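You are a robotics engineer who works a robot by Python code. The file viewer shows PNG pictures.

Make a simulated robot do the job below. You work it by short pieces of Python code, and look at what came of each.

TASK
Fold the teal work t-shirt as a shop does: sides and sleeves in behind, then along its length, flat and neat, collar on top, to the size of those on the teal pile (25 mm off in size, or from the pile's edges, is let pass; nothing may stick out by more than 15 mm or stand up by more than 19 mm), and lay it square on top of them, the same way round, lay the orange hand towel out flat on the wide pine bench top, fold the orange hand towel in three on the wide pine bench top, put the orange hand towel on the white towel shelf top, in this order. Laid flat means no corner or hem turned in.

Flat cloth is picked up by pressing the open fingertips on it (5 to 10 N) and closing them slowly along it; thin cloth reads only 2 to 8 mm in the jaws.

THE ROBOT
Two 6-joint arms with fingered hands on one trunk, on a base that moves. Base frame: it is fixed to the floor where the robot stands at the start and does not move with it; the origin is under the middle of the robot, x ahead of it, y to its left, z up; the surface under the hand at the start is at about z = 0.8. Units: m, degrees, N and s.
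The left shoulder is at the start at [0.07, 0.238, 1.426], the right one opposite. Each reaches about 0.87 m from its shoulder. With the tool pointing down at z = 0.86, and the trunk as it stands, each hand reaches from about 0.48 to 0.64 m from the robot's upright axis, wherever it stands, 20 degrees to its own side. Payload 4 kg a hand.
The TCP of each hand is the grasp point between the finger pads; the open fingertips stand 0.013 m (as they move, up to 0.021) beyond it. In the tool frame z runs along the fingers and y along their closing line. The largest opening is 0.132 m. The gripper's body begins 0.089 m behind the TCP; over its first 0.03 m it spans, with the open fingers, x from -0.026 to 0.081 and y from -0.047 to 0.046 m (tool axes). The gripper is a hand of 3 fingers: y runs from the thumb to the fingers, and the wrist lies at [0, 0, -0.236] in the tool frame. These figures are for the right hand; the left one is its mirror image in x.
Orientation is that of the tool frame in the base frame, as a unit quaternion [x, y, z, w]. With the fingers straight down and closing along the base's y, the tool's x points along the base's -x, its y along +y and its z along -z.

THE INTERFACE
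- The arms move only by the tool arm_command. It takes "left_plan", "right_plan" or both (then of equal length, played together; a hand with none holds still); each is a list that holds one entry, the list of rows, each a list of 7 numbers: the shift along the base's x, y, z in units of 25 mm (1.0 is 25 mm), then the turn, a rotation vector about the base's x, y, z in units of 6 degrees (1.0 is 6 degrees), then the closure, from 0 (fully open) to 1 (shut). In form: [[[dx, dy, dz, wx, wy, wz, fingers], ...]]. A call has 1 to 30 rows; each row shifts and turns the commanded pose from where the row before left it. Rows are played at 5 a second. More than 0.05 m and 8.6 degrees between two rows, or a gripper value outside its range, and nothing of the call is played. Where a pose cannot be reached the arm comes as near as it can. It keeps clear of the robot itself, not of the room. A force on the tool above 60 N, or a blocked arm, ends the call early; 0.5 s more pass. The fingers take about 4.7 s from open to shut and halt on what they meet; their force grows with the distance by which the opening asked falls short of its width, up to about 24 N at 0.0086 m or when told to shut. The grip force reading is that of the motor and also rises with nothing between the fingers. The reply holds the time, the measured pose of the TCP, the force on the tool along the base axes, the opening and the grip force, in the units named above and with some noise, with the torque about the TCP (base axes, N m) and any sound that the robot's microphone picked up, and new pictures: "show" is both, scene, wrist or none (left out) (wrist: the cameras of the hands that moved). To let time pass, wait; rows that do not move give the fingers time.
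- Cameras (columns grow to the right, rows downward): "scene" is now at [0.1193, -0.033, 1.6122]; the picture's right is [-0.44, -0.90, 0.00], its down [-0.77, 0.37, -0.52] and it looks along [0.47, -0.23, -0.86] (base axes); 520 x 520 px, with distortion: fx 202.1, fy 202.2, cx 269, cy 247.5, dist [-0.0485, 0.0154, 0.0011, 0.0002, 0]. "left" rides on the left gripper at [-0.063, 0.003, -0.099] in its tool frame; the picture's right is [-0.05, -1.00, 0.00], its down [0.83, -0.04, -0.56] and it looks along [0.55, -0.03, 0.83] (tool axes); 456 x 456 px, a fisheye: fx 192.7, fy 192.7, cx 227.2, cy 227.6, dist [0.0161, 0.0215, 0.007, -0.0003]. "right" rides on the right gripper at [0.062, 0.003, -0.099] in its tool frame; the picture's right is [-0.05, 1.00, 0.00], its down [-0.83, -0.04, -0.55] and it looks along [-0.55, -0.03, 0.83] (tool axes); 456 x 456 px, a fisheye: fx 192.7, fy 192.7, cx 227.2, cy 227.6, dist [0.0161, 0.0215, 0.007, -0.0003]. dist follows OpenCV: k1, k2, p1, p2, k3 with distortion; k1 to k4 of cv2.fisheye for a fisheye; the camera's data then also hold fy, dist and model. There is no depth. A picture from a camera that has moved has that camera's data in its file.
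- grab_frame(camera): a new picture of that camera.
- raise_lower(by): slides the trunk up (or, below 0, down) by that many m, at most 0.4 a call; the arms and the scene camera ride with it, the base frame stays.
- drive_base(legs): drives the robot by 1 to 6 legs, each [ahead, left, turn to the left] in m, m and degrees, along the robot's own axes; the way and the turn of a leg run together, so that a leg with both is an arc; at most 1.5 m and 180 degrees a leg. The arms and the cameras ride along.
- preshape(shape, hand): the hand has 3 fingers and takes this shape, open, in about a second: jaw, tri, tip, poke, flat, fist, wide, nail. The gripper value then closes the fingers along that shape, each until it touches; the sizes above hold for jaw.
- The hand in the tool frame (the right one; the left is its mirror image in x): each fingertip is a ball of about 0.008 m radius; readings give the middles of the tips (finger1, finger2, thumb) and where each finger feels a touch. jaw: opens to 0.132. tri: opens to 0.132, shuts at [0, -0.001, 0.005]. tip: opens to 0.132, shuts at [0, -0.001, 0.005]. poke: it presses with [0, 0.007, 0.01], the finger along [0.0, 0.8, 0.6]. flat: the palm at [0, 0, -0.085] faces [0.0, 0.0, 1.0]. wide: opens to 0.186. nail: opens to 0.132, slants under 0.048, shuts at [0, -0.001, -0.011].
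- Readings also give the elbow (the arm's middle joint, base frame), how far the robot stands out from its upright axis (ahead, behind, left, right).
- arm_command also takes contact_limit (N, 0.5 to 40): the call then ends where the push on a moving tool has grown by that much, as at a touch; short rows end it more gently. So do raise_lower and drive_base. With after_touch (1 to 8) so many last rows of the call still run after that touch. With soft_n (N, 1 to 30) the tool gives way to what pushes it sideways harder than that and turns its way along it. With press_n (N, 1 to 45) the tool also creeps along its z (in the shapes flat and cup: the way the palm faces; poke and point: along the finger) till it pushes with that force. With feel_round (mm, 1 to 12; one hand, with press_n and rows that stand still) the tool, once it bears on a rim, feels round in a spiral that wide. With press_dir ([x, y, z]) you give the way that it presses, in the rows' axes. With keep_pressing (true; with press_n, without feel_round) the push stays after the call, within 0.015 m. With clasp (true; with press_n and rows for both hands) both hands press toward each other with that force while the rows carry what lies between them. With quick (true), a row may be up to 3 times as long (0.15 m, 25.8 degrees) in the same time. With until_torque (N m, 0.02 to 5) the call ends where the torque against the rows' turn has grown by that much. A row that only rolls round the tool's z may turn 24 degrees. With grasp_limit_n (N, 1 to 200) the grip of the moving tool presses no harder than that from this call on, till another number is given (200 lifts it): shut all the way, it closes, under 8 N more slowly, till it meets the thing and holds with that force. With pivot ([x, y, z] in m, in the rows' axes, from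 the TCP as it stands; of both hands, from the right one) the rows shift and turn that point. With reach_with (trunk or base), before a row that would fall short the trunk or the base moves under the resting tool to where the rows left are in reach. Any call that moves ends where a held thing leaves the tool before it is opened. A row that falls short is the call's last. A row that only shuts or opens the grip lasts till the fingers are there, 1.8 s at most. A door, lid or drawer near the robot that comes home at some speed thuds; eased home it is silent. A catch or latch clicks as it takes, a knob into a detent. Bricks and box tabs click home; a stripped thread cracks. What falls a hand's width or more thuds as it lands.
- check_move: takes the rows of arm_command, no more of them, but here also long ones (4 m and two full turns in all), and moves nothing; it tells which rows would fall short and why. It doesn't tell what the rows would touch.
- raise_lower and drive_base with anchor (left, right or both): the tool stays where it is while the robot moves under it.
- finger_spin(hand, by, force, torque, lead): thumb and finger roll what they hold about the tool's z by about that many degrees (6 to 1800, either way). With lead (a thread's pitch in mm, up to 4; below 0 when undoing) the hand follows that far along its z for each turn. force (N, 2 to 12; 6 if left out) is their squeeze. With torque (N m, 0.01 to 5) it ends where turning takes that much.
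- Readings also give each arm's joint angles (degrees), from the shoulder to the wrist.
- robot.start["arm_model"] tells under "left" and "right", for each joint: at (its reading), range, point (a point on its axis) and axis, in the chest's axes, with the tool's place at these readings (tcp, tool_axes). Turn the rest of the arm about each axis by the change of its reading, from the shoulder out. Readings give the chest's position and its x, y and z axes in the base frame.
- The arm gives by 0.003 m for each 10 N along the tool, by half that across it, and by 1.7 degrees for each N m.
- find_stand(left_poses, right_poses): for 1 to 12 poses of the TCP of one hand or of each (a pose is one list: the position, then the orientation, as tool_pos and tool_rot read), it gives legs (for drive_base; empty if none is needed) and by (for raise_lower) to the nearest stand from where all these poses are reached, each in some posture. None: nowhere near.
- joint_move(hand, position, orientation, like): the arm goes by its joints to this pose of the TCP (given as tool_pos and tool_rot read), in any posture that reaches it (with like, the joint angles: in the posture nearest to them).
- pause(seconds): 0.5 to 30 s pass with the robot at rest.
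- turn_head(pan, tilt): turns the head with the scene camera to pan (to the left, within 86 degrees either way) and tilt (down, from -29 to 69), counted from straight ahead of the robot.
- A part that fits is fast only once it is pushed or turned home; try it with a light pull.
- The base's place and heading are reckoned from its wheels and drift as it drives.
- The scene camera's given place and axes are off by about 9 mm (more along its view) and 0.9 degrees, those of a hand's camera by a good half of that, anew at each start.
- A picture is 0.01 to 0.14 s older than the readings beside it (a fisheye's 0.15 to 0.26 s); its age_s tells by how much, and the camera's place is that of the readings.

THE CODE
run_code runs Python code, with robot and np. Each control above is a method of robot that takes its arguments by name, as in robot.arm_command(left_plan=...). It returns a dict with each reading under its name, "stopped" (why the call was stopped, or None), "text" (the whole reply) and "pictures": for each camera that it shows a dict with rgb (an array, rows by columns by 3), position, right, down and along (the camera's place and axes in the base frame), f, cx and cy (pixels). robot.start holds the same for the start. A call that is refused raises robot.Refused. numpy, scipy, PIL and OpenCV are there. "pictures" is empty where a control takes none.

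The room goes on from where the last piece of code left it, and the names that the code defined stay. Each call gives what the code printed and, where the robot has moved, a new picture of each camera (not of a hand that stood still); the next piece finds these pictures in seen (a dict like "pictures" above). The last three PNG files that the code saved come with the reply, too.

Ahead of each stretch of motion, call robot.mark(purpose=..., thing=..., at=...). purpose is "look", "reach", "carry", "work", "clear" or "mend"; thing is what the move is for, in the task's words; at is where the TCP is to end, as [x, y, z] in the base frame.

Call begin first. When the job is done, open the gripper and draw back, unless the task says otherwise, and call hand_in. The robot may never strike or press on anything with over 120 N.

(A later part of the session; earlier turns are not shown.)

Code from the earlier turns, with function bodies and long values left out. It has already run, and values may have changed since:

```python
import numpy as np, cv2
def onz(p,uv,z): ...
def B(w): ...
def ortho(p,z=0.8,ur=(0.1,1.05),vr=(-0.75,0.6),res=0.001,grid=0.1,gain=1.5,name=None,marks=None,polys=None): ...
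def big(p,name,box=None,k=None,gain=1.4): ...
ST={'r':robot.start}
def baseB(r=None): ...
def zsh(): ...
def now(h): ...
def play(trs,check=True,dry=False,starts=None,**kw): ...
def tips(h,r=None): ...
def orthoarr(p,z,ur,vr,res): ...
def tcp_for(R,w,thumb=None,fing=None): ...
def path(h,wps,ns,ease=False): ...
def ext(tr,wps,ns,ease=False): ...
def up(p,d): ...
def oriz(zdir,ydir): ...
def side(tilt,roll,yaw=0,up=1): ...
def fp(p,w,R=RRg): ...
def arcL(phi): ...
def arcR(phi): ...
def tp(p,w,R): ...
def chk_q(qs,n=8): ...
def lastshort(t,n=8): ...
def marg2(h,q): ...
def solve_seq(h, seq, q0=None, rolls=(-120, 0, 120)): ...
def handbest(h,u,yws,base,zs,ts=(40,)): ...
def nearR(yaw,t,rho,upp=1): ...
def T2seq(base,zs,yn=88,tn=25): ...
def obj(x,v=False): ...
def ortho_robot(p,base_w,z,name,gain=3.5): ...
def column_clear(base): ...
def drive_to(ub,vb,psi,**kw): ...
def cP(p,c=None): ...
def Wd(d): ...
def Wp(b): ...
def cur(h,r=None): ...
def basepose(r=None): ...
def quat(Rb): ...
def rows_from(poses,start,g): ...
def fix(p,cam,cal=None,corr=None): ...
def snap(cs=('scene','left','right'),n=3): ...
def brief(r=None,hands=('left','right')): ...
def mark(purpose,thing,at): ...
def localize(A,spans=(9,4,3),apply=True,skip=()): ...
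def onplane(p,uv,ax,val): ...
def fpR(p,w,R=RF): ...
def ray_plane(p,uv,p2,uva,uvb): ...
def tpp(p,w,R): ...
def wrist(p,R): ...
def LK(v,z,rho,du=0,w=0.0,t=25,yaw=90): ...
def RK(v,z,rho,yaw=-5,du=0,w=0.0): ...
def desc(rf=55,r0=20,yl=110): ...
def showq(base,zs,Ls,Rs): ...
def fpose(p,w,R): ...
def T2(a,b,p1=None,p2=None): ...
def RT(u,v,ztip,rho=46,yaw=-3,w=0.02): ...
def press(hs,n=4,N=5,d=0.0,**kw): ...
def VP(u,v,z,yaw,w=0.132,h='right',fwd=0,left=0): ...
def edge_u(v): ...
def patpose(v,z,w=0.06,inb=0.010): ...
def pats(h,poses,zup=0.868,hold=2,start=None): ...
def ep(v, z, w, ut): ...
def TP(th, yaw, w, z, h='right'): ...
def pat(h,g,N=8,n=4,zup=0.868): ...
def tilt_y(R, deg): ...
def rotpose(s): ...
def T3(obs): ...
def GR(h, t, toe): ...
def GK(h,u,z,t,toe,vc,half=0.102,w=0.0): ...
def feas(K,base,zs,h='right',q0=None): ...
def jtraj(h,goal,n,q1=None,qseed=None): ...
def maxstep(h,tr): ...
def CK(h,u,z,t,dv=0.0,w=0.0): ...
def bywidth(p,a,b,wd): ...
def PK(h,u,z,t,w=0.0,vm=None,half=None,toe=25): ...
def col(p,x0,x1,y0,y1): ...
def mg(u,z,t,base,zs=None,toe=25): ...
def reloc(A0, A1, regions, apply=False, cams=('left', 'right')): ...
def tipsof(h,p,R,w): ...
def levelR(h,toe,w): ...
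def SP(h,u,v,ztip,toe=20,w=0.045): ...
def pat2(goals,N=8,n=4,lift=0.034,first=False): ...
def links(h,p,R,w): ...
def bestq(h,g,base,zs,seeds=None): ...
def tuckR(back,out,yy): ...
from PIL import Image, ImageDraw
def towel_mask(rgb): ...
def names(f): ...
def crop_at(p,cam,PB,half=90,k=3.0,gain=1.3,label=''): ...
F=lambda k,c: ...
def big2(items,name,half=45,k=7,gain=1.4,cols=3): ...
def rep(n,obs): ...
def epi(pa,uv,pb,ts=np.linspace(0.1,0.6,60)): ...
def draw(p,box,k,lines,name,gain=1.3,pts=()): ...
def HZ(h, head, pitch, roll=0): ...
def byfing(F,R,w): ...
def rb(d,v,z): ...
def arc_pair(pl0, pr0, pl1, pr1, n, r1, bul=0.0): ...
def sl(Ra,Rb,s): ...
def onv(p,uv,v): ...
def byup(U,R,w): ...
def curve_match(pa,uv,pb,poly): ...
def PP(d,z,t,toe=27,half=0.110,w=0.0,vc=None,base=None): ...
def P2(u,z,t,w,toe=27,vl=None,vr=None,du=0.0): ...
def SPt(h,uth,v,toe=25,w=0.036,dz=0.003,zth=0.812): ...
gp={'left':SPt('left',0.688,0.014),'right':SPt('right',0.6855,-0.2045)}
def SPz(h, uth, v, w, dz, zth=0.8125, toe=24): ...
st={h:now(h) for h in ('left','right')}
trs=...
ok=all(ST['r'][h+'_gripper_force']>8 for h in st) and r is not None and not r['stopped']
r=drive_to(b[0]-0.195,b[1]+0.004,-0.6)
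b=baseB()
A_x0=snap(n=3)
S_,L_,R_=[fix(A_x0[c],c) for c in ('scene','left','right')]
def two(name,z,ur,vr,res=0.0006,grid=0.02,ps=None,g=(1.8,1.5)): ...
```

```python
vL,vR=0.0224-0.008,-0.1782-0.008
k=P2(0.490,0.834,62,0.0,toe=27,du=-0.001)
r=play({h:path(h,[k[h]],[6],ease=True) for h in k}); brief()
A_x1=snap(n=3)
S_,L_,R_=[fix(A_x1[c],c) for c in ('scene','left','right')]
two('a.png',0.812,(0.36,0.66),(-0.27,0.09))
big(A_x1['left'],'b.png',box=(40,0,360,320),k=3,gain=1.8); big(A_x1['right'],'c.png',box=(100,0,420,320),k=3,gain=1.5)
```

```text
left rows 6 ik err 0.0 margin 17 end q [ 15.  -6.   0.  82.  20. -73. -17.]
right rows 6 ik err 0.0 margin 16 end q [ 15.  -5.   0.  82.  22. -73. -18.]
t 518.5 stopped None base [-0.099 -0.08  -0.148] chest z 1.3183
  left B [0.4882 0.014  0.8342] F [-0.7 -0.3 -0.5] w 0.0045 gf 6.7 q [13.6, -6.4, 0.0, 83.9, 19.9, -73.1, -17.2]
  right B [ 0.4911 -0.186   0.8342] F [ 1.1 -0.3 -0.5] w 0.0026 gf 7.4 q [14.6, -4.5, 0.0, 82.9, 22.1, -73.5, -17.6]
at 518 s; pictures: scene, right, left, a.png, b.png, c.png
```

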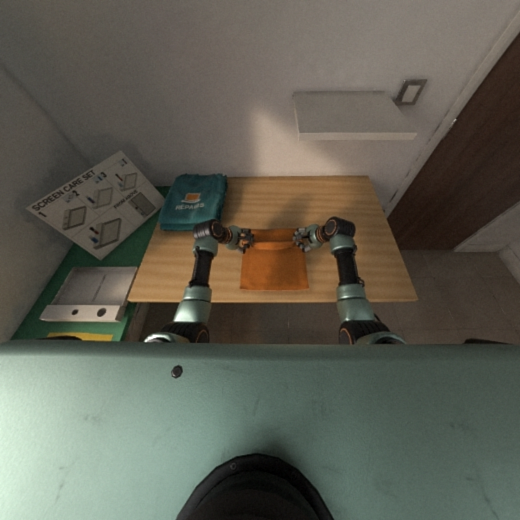

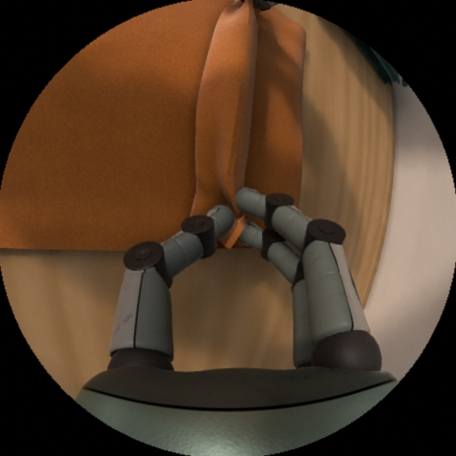

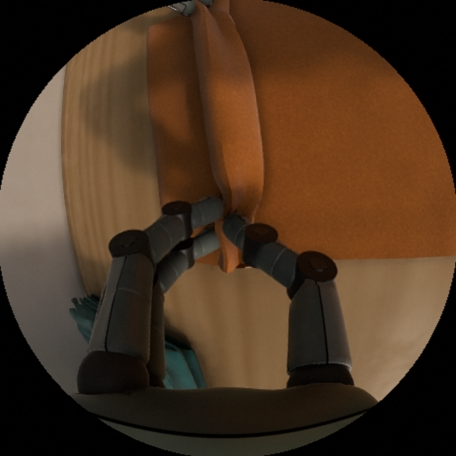

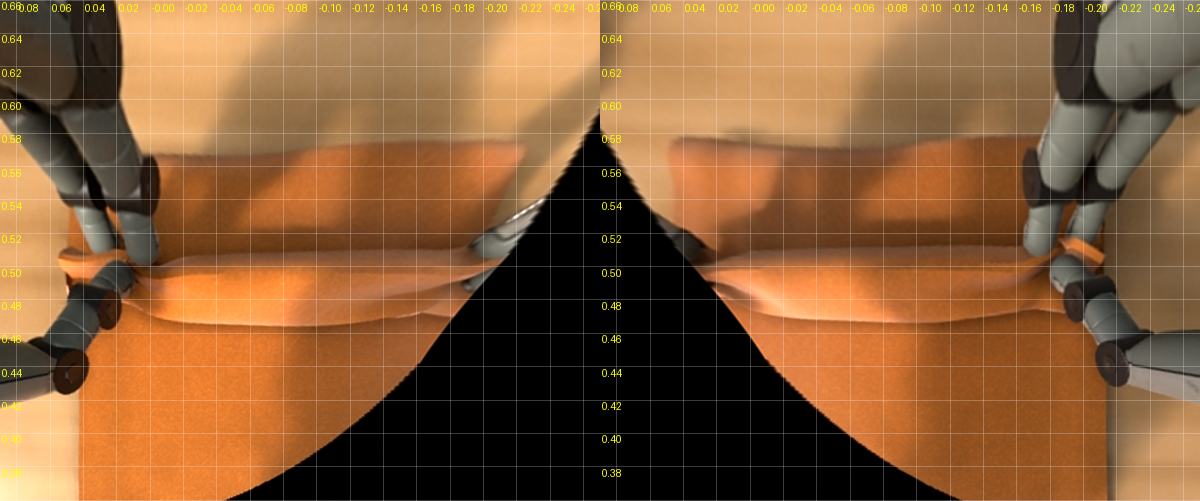

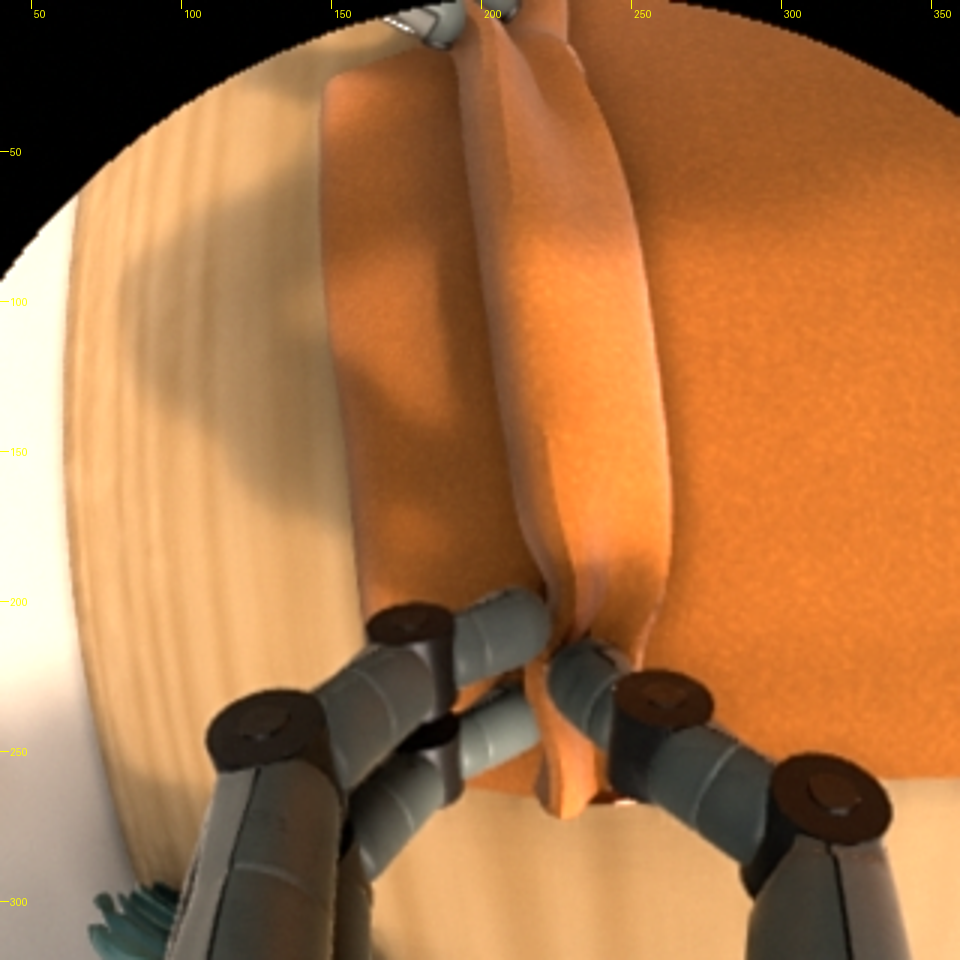

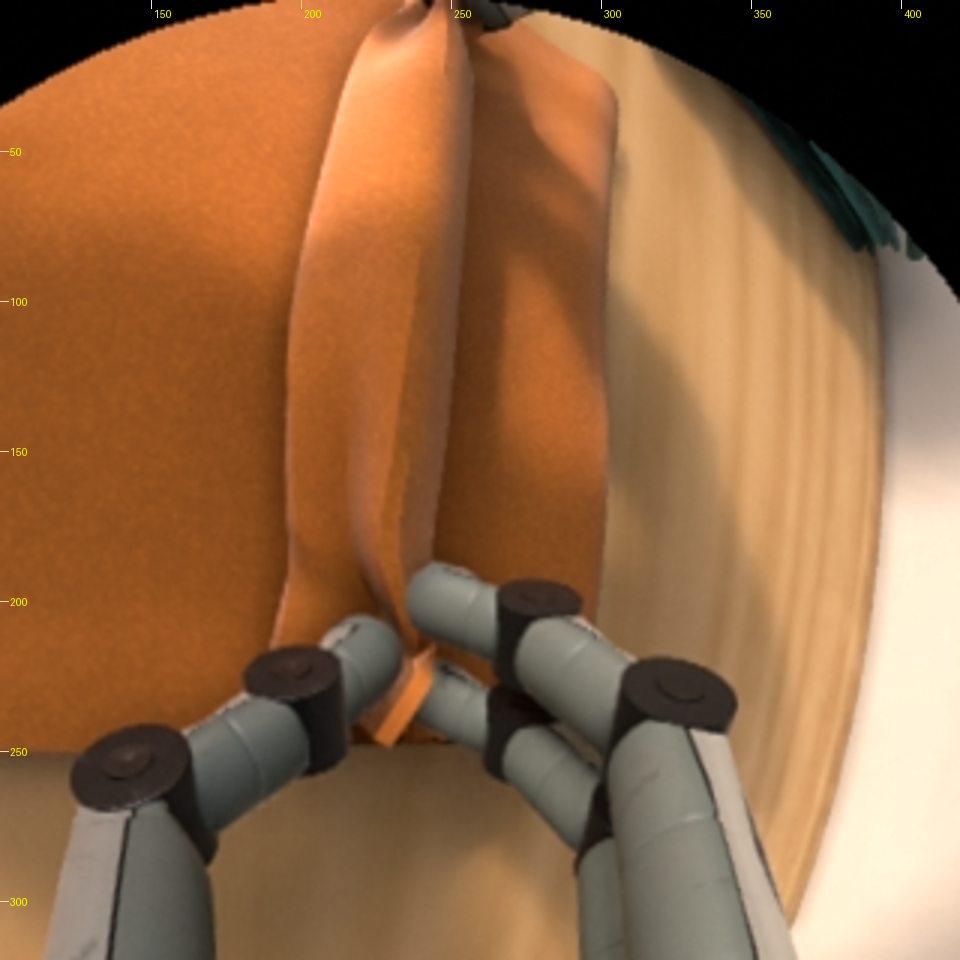

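```python
K=[P2(0.495,0.875,62,0,27,du=-0.001),P2(0.560,0.935,62,0,27,du=-0.001),P2(0.615,0.955,62,0,27,du=-0.001),P2(0.620,0.915,62,0,27,du=-0.001),P2(0.560,0.878,62,0,27,du=-0.001),P2(0.505,0.845,62,0,27,du=-0.001),P2(0.484,0.829,62,0,27,du=-0.001)]
print([np.round(wrist(*k['right'][:2]),3).tolist() for k in K[2:4]])
mark('mend','orange hand towel',K[-1]['left'][0])
r=play({h:path(h,[k[h] for k in K],[2,4,3,3,4,4,3]) for h in ('left','right')}); brief()
A_x2=snap(n=3)
S_,L_,R_=[fix(A_x2[c],c) for c in ('scene','left','right')]
two('a.png',0.810,(0.36,0.66),(-0.27,0.09))
big(A_x2['scene'],'b.png',box=(220,205,330,310),k=8,gain=1.4); big(A_x2['right'],'c.png',box=(100,0,420,320),k=3,gain=1.5)
```

```text
[[0.523, -0.287, 1.147], [0.528, -0.287, 1.107]]
left rows 23 ik err 0.0001 margin 16 end q [ 13.  -6.   0.  83.  20. -72. -18.]
right rows 23 ik err 0.0001 margin 18 end q [ 14.  -5.   0.  82.  22. -72. -18.]
t 523.7 stopped None base [-0.099 -0.08  -0.148] chest z 1.3183
  left B [0.4837 0.014  0.8295] F [-0.4 -0.4 -1. ] w 0.0038 gf 7.1 q [12.7, -6.4, 0.0, 84.3, 19.9, -72.6, -17.4]
  right B [ 0.4849 -0.1864  0.8298] F [ 1.4 -0.2 -0.1] w 0.0013 gf 7.8 q [13.1, -4.5, 0.0, 84.0, 22.2, -72.7, -18.0]
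at 524 s; pictures: scene, right, left, a.png, b.png, c.png
```

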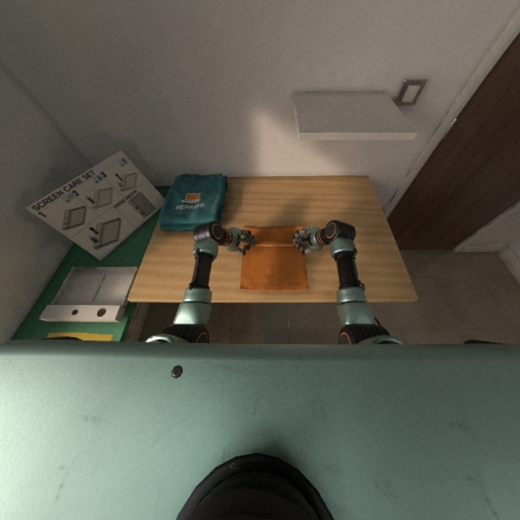

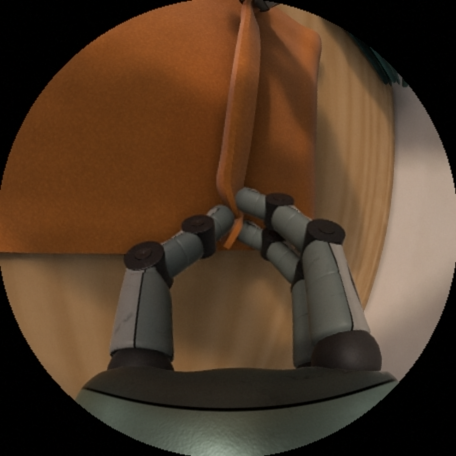

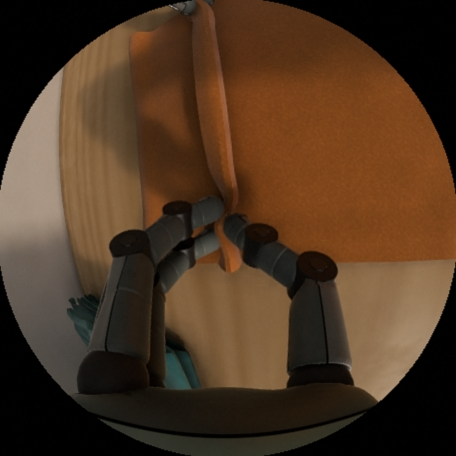

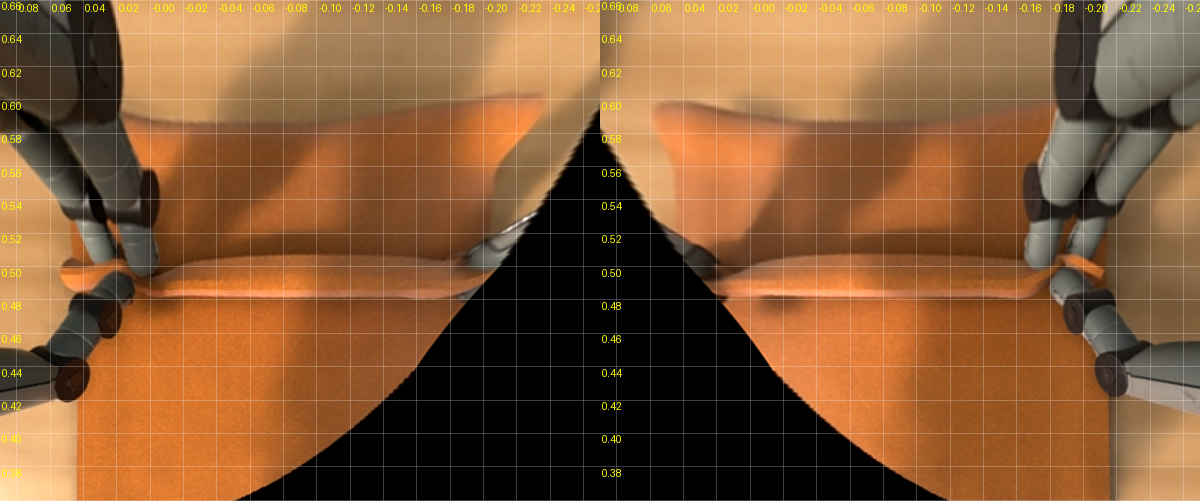

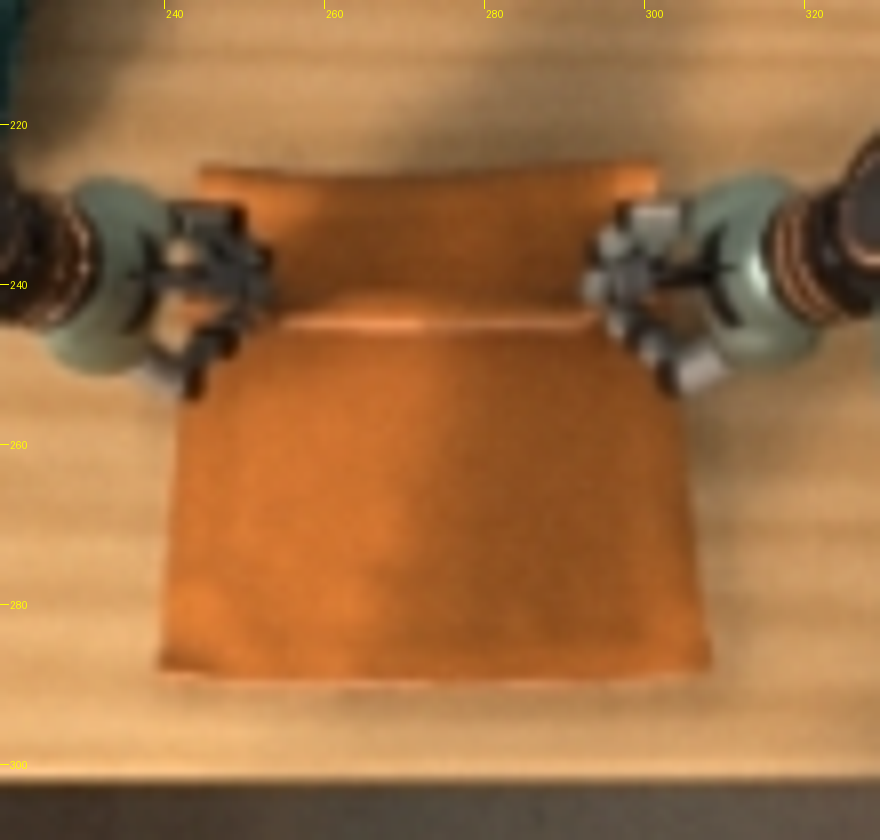

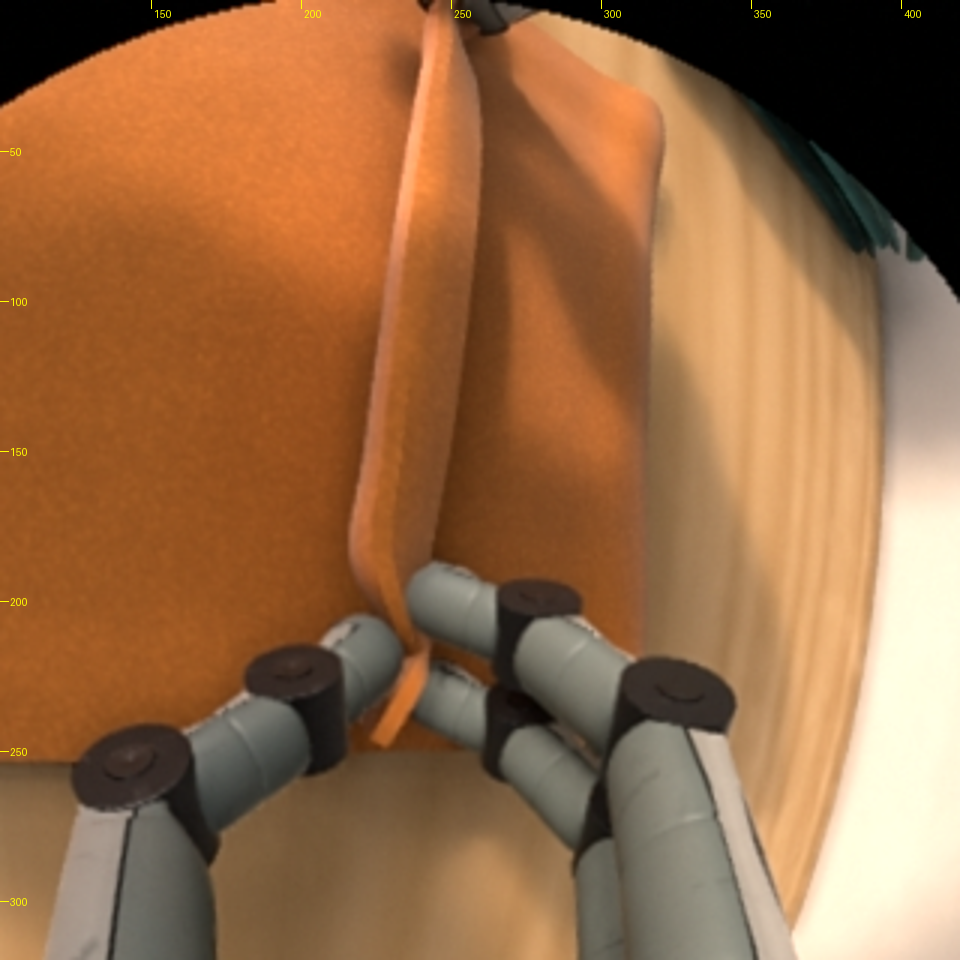

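```python
K=[P2(0.470,0.829,78,0.032,28,du=-0.001),P2(0.428,0.829,80,0.04,31,vl=vL+0.004,vr=vR-0.004),P2(0.425,0.895,70,0.06,31,vl=vL+0.010,vr=vR-0.010)]
for k in K: print(np.round(tipsof('left',*k['left']),3).tolist(),bestq('left',k['left'],b,zsh()))
mark('clear','orange hand towel',K[-1]['left'][0])
r=play({h:path(h,[k[h] for k in K],[6,3,4]) for h in ('left','right')}); brief()
A_x3=snap(n=3)
S_,L_,R_=[fix(A_x3[c],c) for c in ('scene','left','right')]
two('a.png',0.809,(0.26,0.66),(-0.27,0.09))
big(A_x3['scene'],'b.png',box=(220,205,330,310),k=8,gain=1.4)
```

```text
[[0.49, -0.002, 0.835], [0.496, 0.019, 0.825], [0.446, 0.017, 0.819]] (15, [22.0, -5.0, 0.0, 74.0, 21.0, -86.0, -10.0])
[[0.452, 0.001, 0.836], [0.459, 0.021, 0.825], [0.401, 0.021, 0.819]] (16, [16.0, -3.0, 0.0, 82.0, 25.0, -91.0, -11.0])
[[0.457, 0.005, 0.91], [0.465, 0.025, 0.9], [0.391, 0.029, 0.877]] (15, [11.0, -3.0, 0.0, 100.0, 25.0, -93.0, -10.0])
left rows 13 ik err 0.0 margin 17 end q [ 11.  -3.   0. 100.  25. -93. -10.]
right rows 13 ik err 0.0 margin 19 end q [ 11.  -2.   0. 100.  28. -93. -10.]
t 527.0 stopped None base [-0.099 -0.08  -0.148] chest z 1.3182
  left B [0.4246 0.0254 0.8949] F [-0.1  0.7 -1. ] w 0.0592 gf 0.0 q [9.9, -3.8, 0.0, 101.3, 24.8, -93.9, -9.7]
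  right B [ 0.4245 -0.1966  0.8948] F [ 0.9 -1.5 -1. ] w 0.0595 gf 0.0 q [10.2, -1.3, 0.0, 100.9, 27.8, -93.8, -9.9]
at 527 s; pictures: scene, right, left, _t.png, a.png, b.png
```

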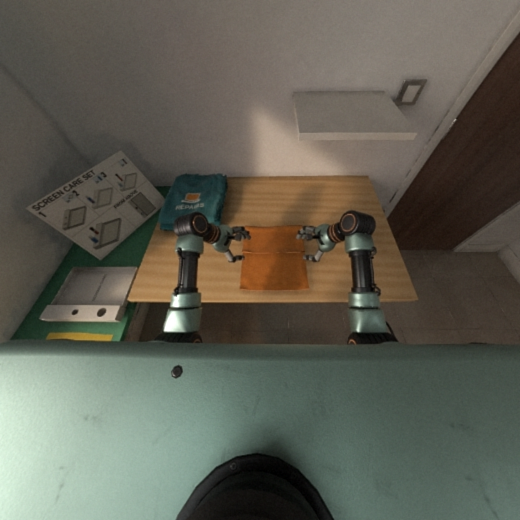

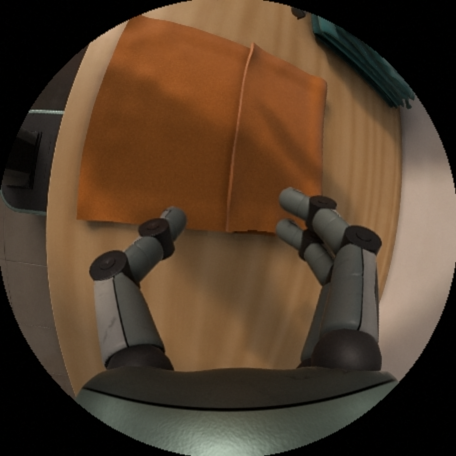

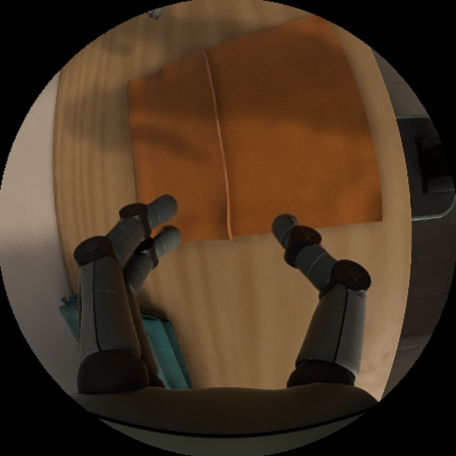

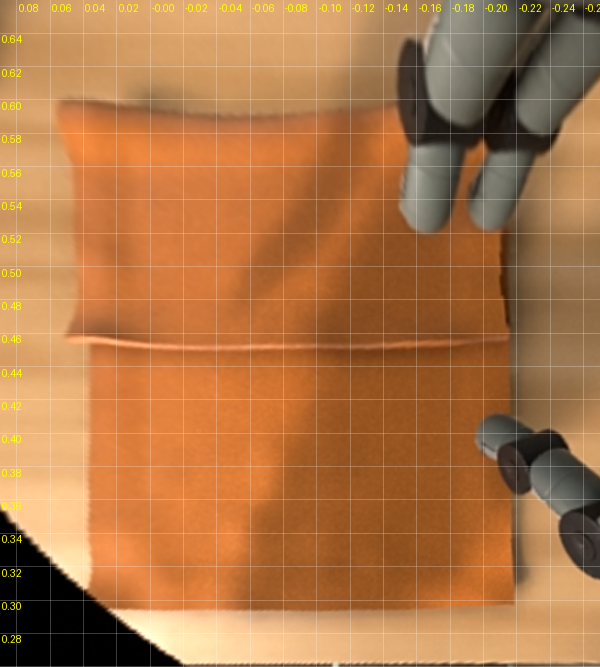

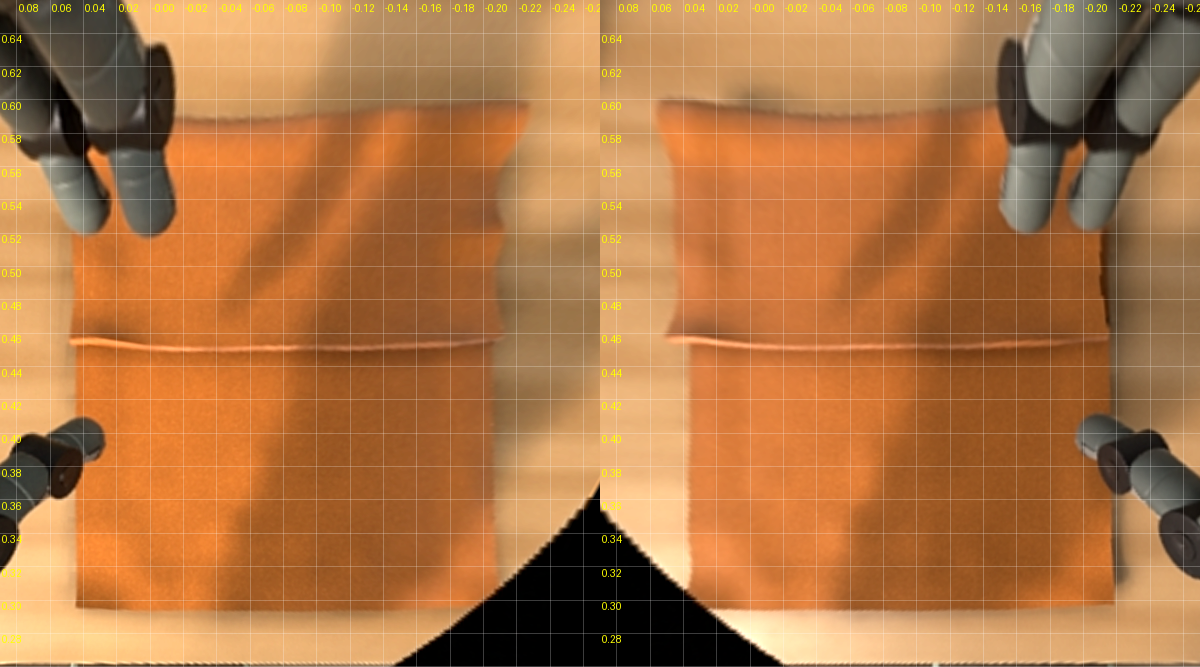

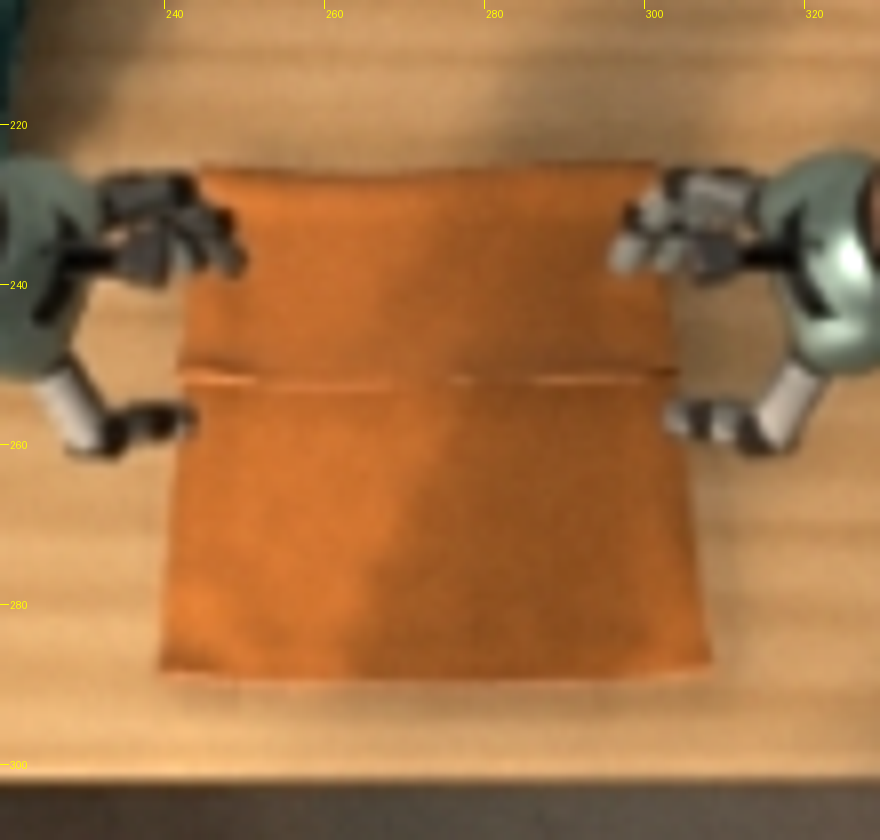

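```python
mark('reach','orange hand towel',np.array([0.24,0.025,0.80]))
r=drive_to(-0.355,-0.086,0)
A_y0=snap(n=3); localize(A_y0,apply=True); b=baseB(); brief()
A_y0=snap(n=3)
S_,L_,R_=[fix(A_y0[c],c) for c in ('scene','left','right')]
two('a.png',0.804,(0.22,0.48),(-0.27,0.09),res=0.0006)
big(A_y0['left'],'b.png',k=2,gain=1.7); big(A_y0['right'],'c.png',k=2,gain=1.5)
```

```text
leg [-0.256 -0.006  0.148]
None [-0.356 -0.081 -0.648]
corr 4.29 [-0.0144  0.0108  0.    ] [('scene', 'front', 30, 0.1), ('scene', 'back', 30, -7.9), ('scene', 'left', 13, -2.9), ('scene', 'right', 32, 1.4), ('left', 'front', 34, 0.1), ('left', 'back', 22, -23.7), ('right', 'front', 31, 1.1), ('right', 'back', 34, -14.7)]
t 529.5 stopped None base [-0.352 -0.081 -0.41 ] chest z 1.3182
  left B [0.1721 0.0209 0.8947] F [-0.2  1.  -0.7] w 0.0592 gf 0.1 q [9.9, -3.9, 0.0, 101.3, 24.8, -93.8, -9.7]
  right B [ 0.1722 -0.2007  0.8949] F [ 1.1 -1.5 -0.8] w 0.0598 gf 0.0 q [10.3, -1.3, 0.0, 100.8, 27.8, -93.8, -9.9]
at 530 s; pictures: scene, right, left, a.png, b.png, c.png
```

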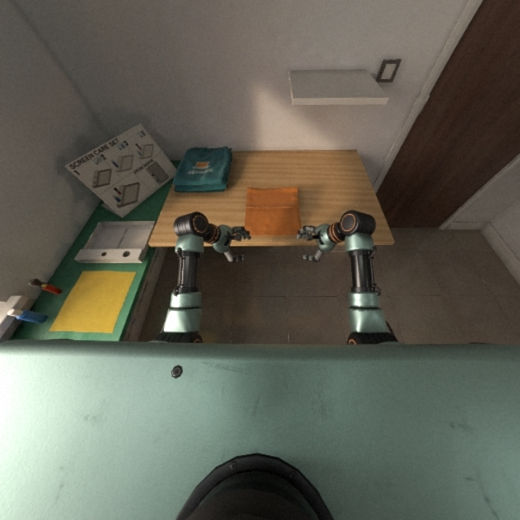

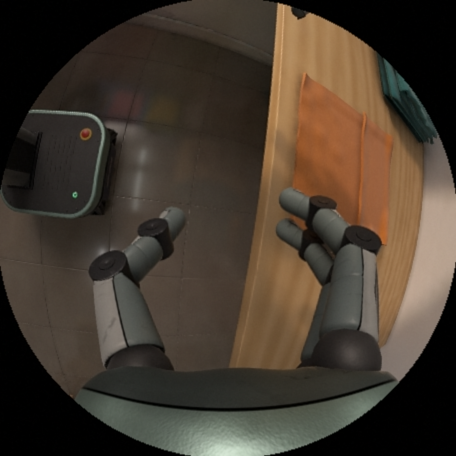

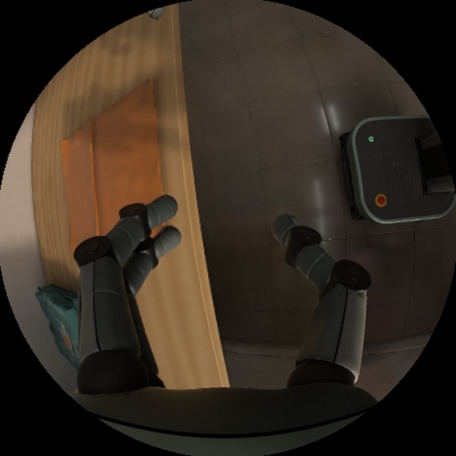

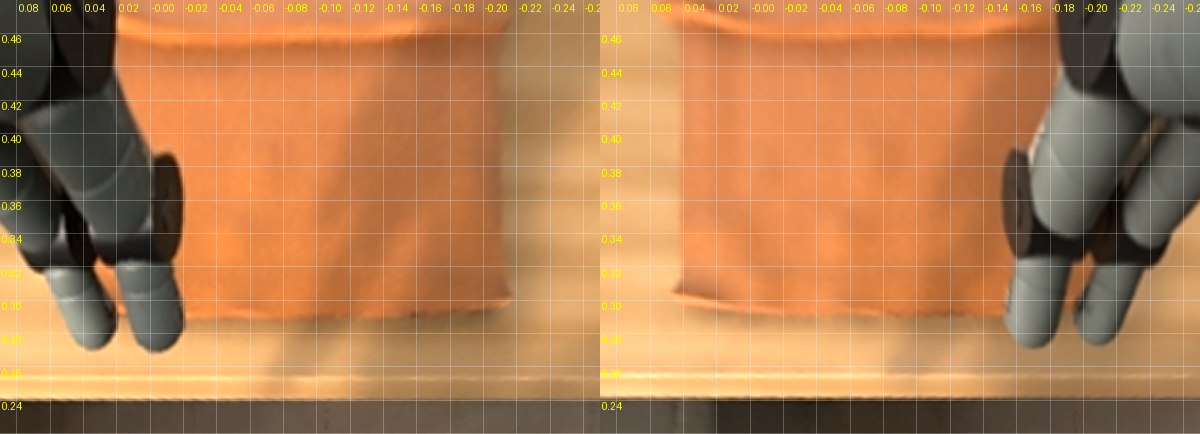

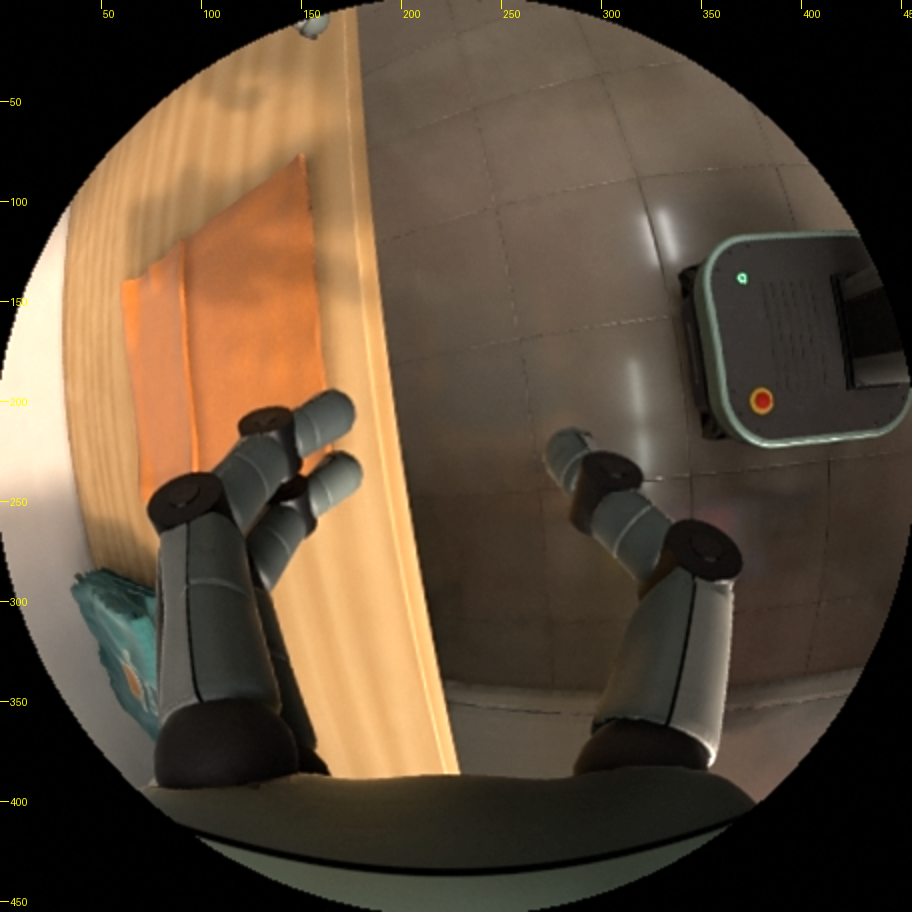

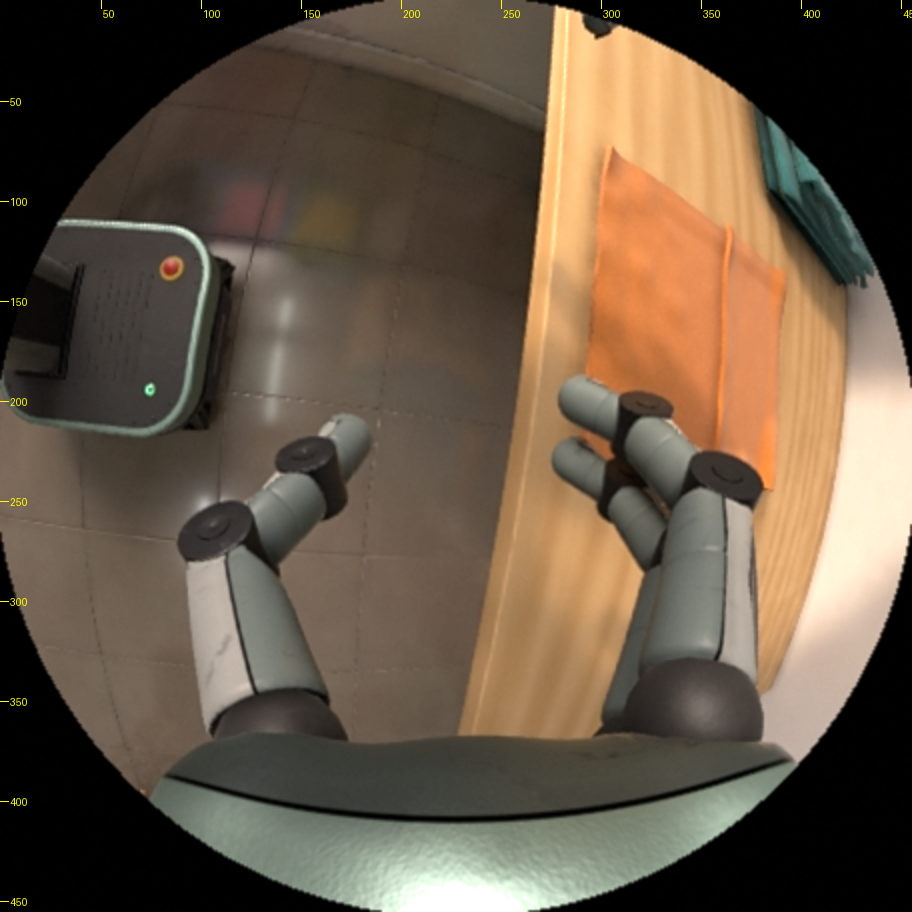

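```python
def byout(h,F,R,w):
    T_=tipsof(h,np.zeros(3),R,w); o=int(np.argmin(T_[:2,2])); return (np.array(F,float)-T_[o],R,w)
VS={'left':0.025,'right':-0.196}
g_pre={h:byout(h,[0.333,VS[h],0.835],GR(h,56,27),0.10) for h in VS}
g_on={h:byout(h,[0.333,VS[h],0.8135],GR(h,56,27),0.10) for h in VS}
g_dr={h:byout(h,[0.266,VS[h],0.8128],GR(h,56,27),0.10) for h in VS}
for g in (g_pre,g_on,g_dr):
    print(np.round(tipsof('left',*g['left']),3).tolist(),[bestq(h,g[h],b,zsh()) for h in g])
trs={h:path(h,[g_pre[h]],[8],ease=True) for h in VS}
for h in VS: trs[h]=ext(trs[h],[g_on[h]],[3])
for g in trs['left']: print(np.round(tipsof('left',*g)[1:],3).tolist())
play(trs,dry=True)
```

```text
[[0.324, 0.004, 0.841], [0.333, 0.025, 0.835], [0.235, 0.033, 0.771]] [(19, [19.0, -3.0, 0.0, 69.0, 25.0, -60.0, -24.0]), (20, [20.0, -3.0, 0.0, 68.0, 26.0, -60.0, -25.0])]
[[0.324, 0.004, 0.82], [0.333, 0.025, 0.814], [0.235, 0.033, 0.75]] [(20, [20.0, -3.0, 0.0, 64.0, 27.0, -56.0, -26.0]), (21, [21.0, -3.0, 0.0, 63.0, 28.0, -56.0, -27.0])]
[[0.257, 0.004, 0.819], [0.266, 0.025, 0.813], [0.168, 0.033, 0.749]] [(14, [7.0, -4.0, 0.0, 82.0, 25.0, -60.0, -24.0]), (15, [7.0, -3.0, 0.0, 81.0, 26.0, -60.0, -25.0])]
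[[0.222, 0.022, 0.894], [0.146, 0.026, 0.868]]
[[0.237, 0.023, 0.886], [0.157, 0.027, 0.856]]
[[0.255, 0.023, 0.876], [0.171, 0.028, 0.841]]
[[0.273, 0.024, 0.866], [0.185, 0.029, 0.825]]
[[0.292, 0.024, 0.857], [0.2, 0.03, 0.808]]
[[0.309, 0.024, 0.848], [0.214, 0.031, 0.793]]
[[0.323, 0.025, 0.84], [0.226, 0.032, 0.78]]
[[0.333, 0.025, 0.835], [0.235, 0.033, 0.771]]
[[0.333, 0.025, 0.828], [0.235, 0.033, 0.764]]
[[0.333, 0.025, 0.821], [0.235, 0.033, 0.757]]
[[0.333, 0.025, 0.814], [0.235, 0.033, 0.75]]
left rows 11 ik err 0.0002 margin 19 end q [ 20.  -3.   0.  64.  27. -56. -26.]
right rows 11 ik err 0.0002 margin 20 end q [ 21.  -3.   0.  63.  28. -56. -27.]
at 530 s; pictures: scene
```

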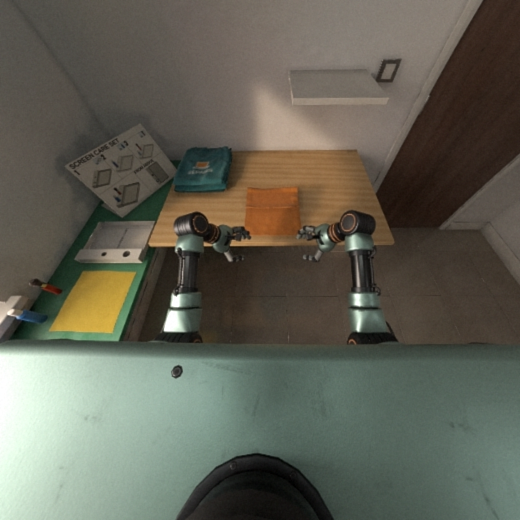

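```python
r=play({h:trs[h][:8] for h in VS})
def outer(h):
    T_=tips(h); return T_[int(np.argmin(T_[:2,2]))]
for h in VS: print(np.round(tips(h),4).tolist())
dl={h:np.array([0.333,VS[h],0.8135])-outer(h) for h in VS}; print(dl)
r=play({h:path(h,[(now(h)[0]+dl[h],g_on[h][1],0.10)],[4]) for h in VS})
r=press(['left','right'],n=3,N=4,press_dir=[0,0,-1]); brief()
for h in VS: print(np.round(tips(h),4).tolist())
mark('work','orange hand towel',g_dr['left'][0])
r=play({h:path(h,[(now(h)[0]+[0.266-outer(h)[0],0,0],now(h)[1],0.10)],[8],ease=True) for h in VS},press_n=4,press_dir=[0,0,-1]); brief()
for h in VS: print(np.round(tips(h),4).tolist())
A_y1=snap(n=3)
S_,L_,R_=[fix(A_y1[c],c) for c in ('scene','left','right')]
big(A_y1['left'],'b.png',k=2,gain=1.7); big(A_y1['right'],'c.png',k=2,gain=1.5); big(A_y1['scene'],'a.png',box=(215,180,335,280),k=8,gain=1.4)
```

```text
left rows 8 ik err 0.0 margin 19 end q [ 19.  -3.   0.  69.  25. -60. -24.]
right rows 8 ik err 0.0 margin 20 end q [ 20.  -3.   0.  68.  26. -60. -25.]
[[0.3226, 0.0031, 0.8406], [0.3328, 0.0243, 0.8353], [0.2337, 0.0334, 0.7718]]
[[0.3238, -0.1746, 0.8409], [0.3324, -0.1967, 0.834], [0.2346, -0.2037, 0.7719]]
{'left': array([ 0.0002,  0.0007, -0.0218]), 'right': array([ 0.0006,  0.0007, -0.0205])}
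left rows 4 ik err 0.0001 margin 20 end q [ 20.  -3.   0.  64.  27. -56. -26.]
right rows 4 ik err 0.0001 margin 20 end q [ 21.  -3.   0.  63.  27. -56. -27.]
t 534.1 stopped None base [-0.352 -0.081 -0.41 ] chest z 1.3183
  left B [0.2794 0.0265 0.7828] F [-1.5  0.3  1.3] w 0.1005 gf 0.0 q [19.2, -3.2, 0.0, 65.1, 27.0, -55.6, -26.7]
  right B [ 0.2795 -0.1961  0.7839] F [ 0.5 -1.3  0.9] w 0.0995 gf 0.0 q [19.5, -2.9, 0.0, 64.9, 27.7, -55.8, -27.0]
[[0.3224, 0.0039, 0.8143], [0.3331, 0.0259, 0.81], [0.2337, 0.034, 0.7453]]
[[0.3235, -0.1749, 0.8176], [0.3327, -0.1956, 0.8107], [0.2347, -0.2027, 0.7467]]
left rows 8 ik err 0.0002 margin 19 end q [  7.  -4.   0.  81.  25. -59. -25.]
right rows 8 ik err 0.0002 margin 20 end q [  7.  -3.   0.  81.  26. -59. -26.]
t 536.2 stopped None base [-0.352 -0.081 -0.41 ] chest z 1.3183
  left B [0.2137 0.0265 0.7813] F [0.9 0.9 4.7] w 0.1011 gf 0.1 q [6.1, -3.9, 0.0, 81.8, 25.5, -58.6, -25.6]
  right B [ 0.2134 -0.196   0.7806] F [ 2.4 -1.7  4.9] w 0.1018 gf 0.0 q [6.3, -3.5, 0.0, 81.3, 26.4, -58.6, -26.0]
[[0.2581, 0.0045, 0.8145], [0.2672, 0.0259, 0.809], [0.1684, 0.034, 0.7434]]
[[0.2571, -0.1748, 0.8147], [0.2689, -0.1952, 0.8097], [0.1689, -0.2026, 0.743]]
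at 536 s; pictures: scene, right, left, b.png, c.png, a.png
```

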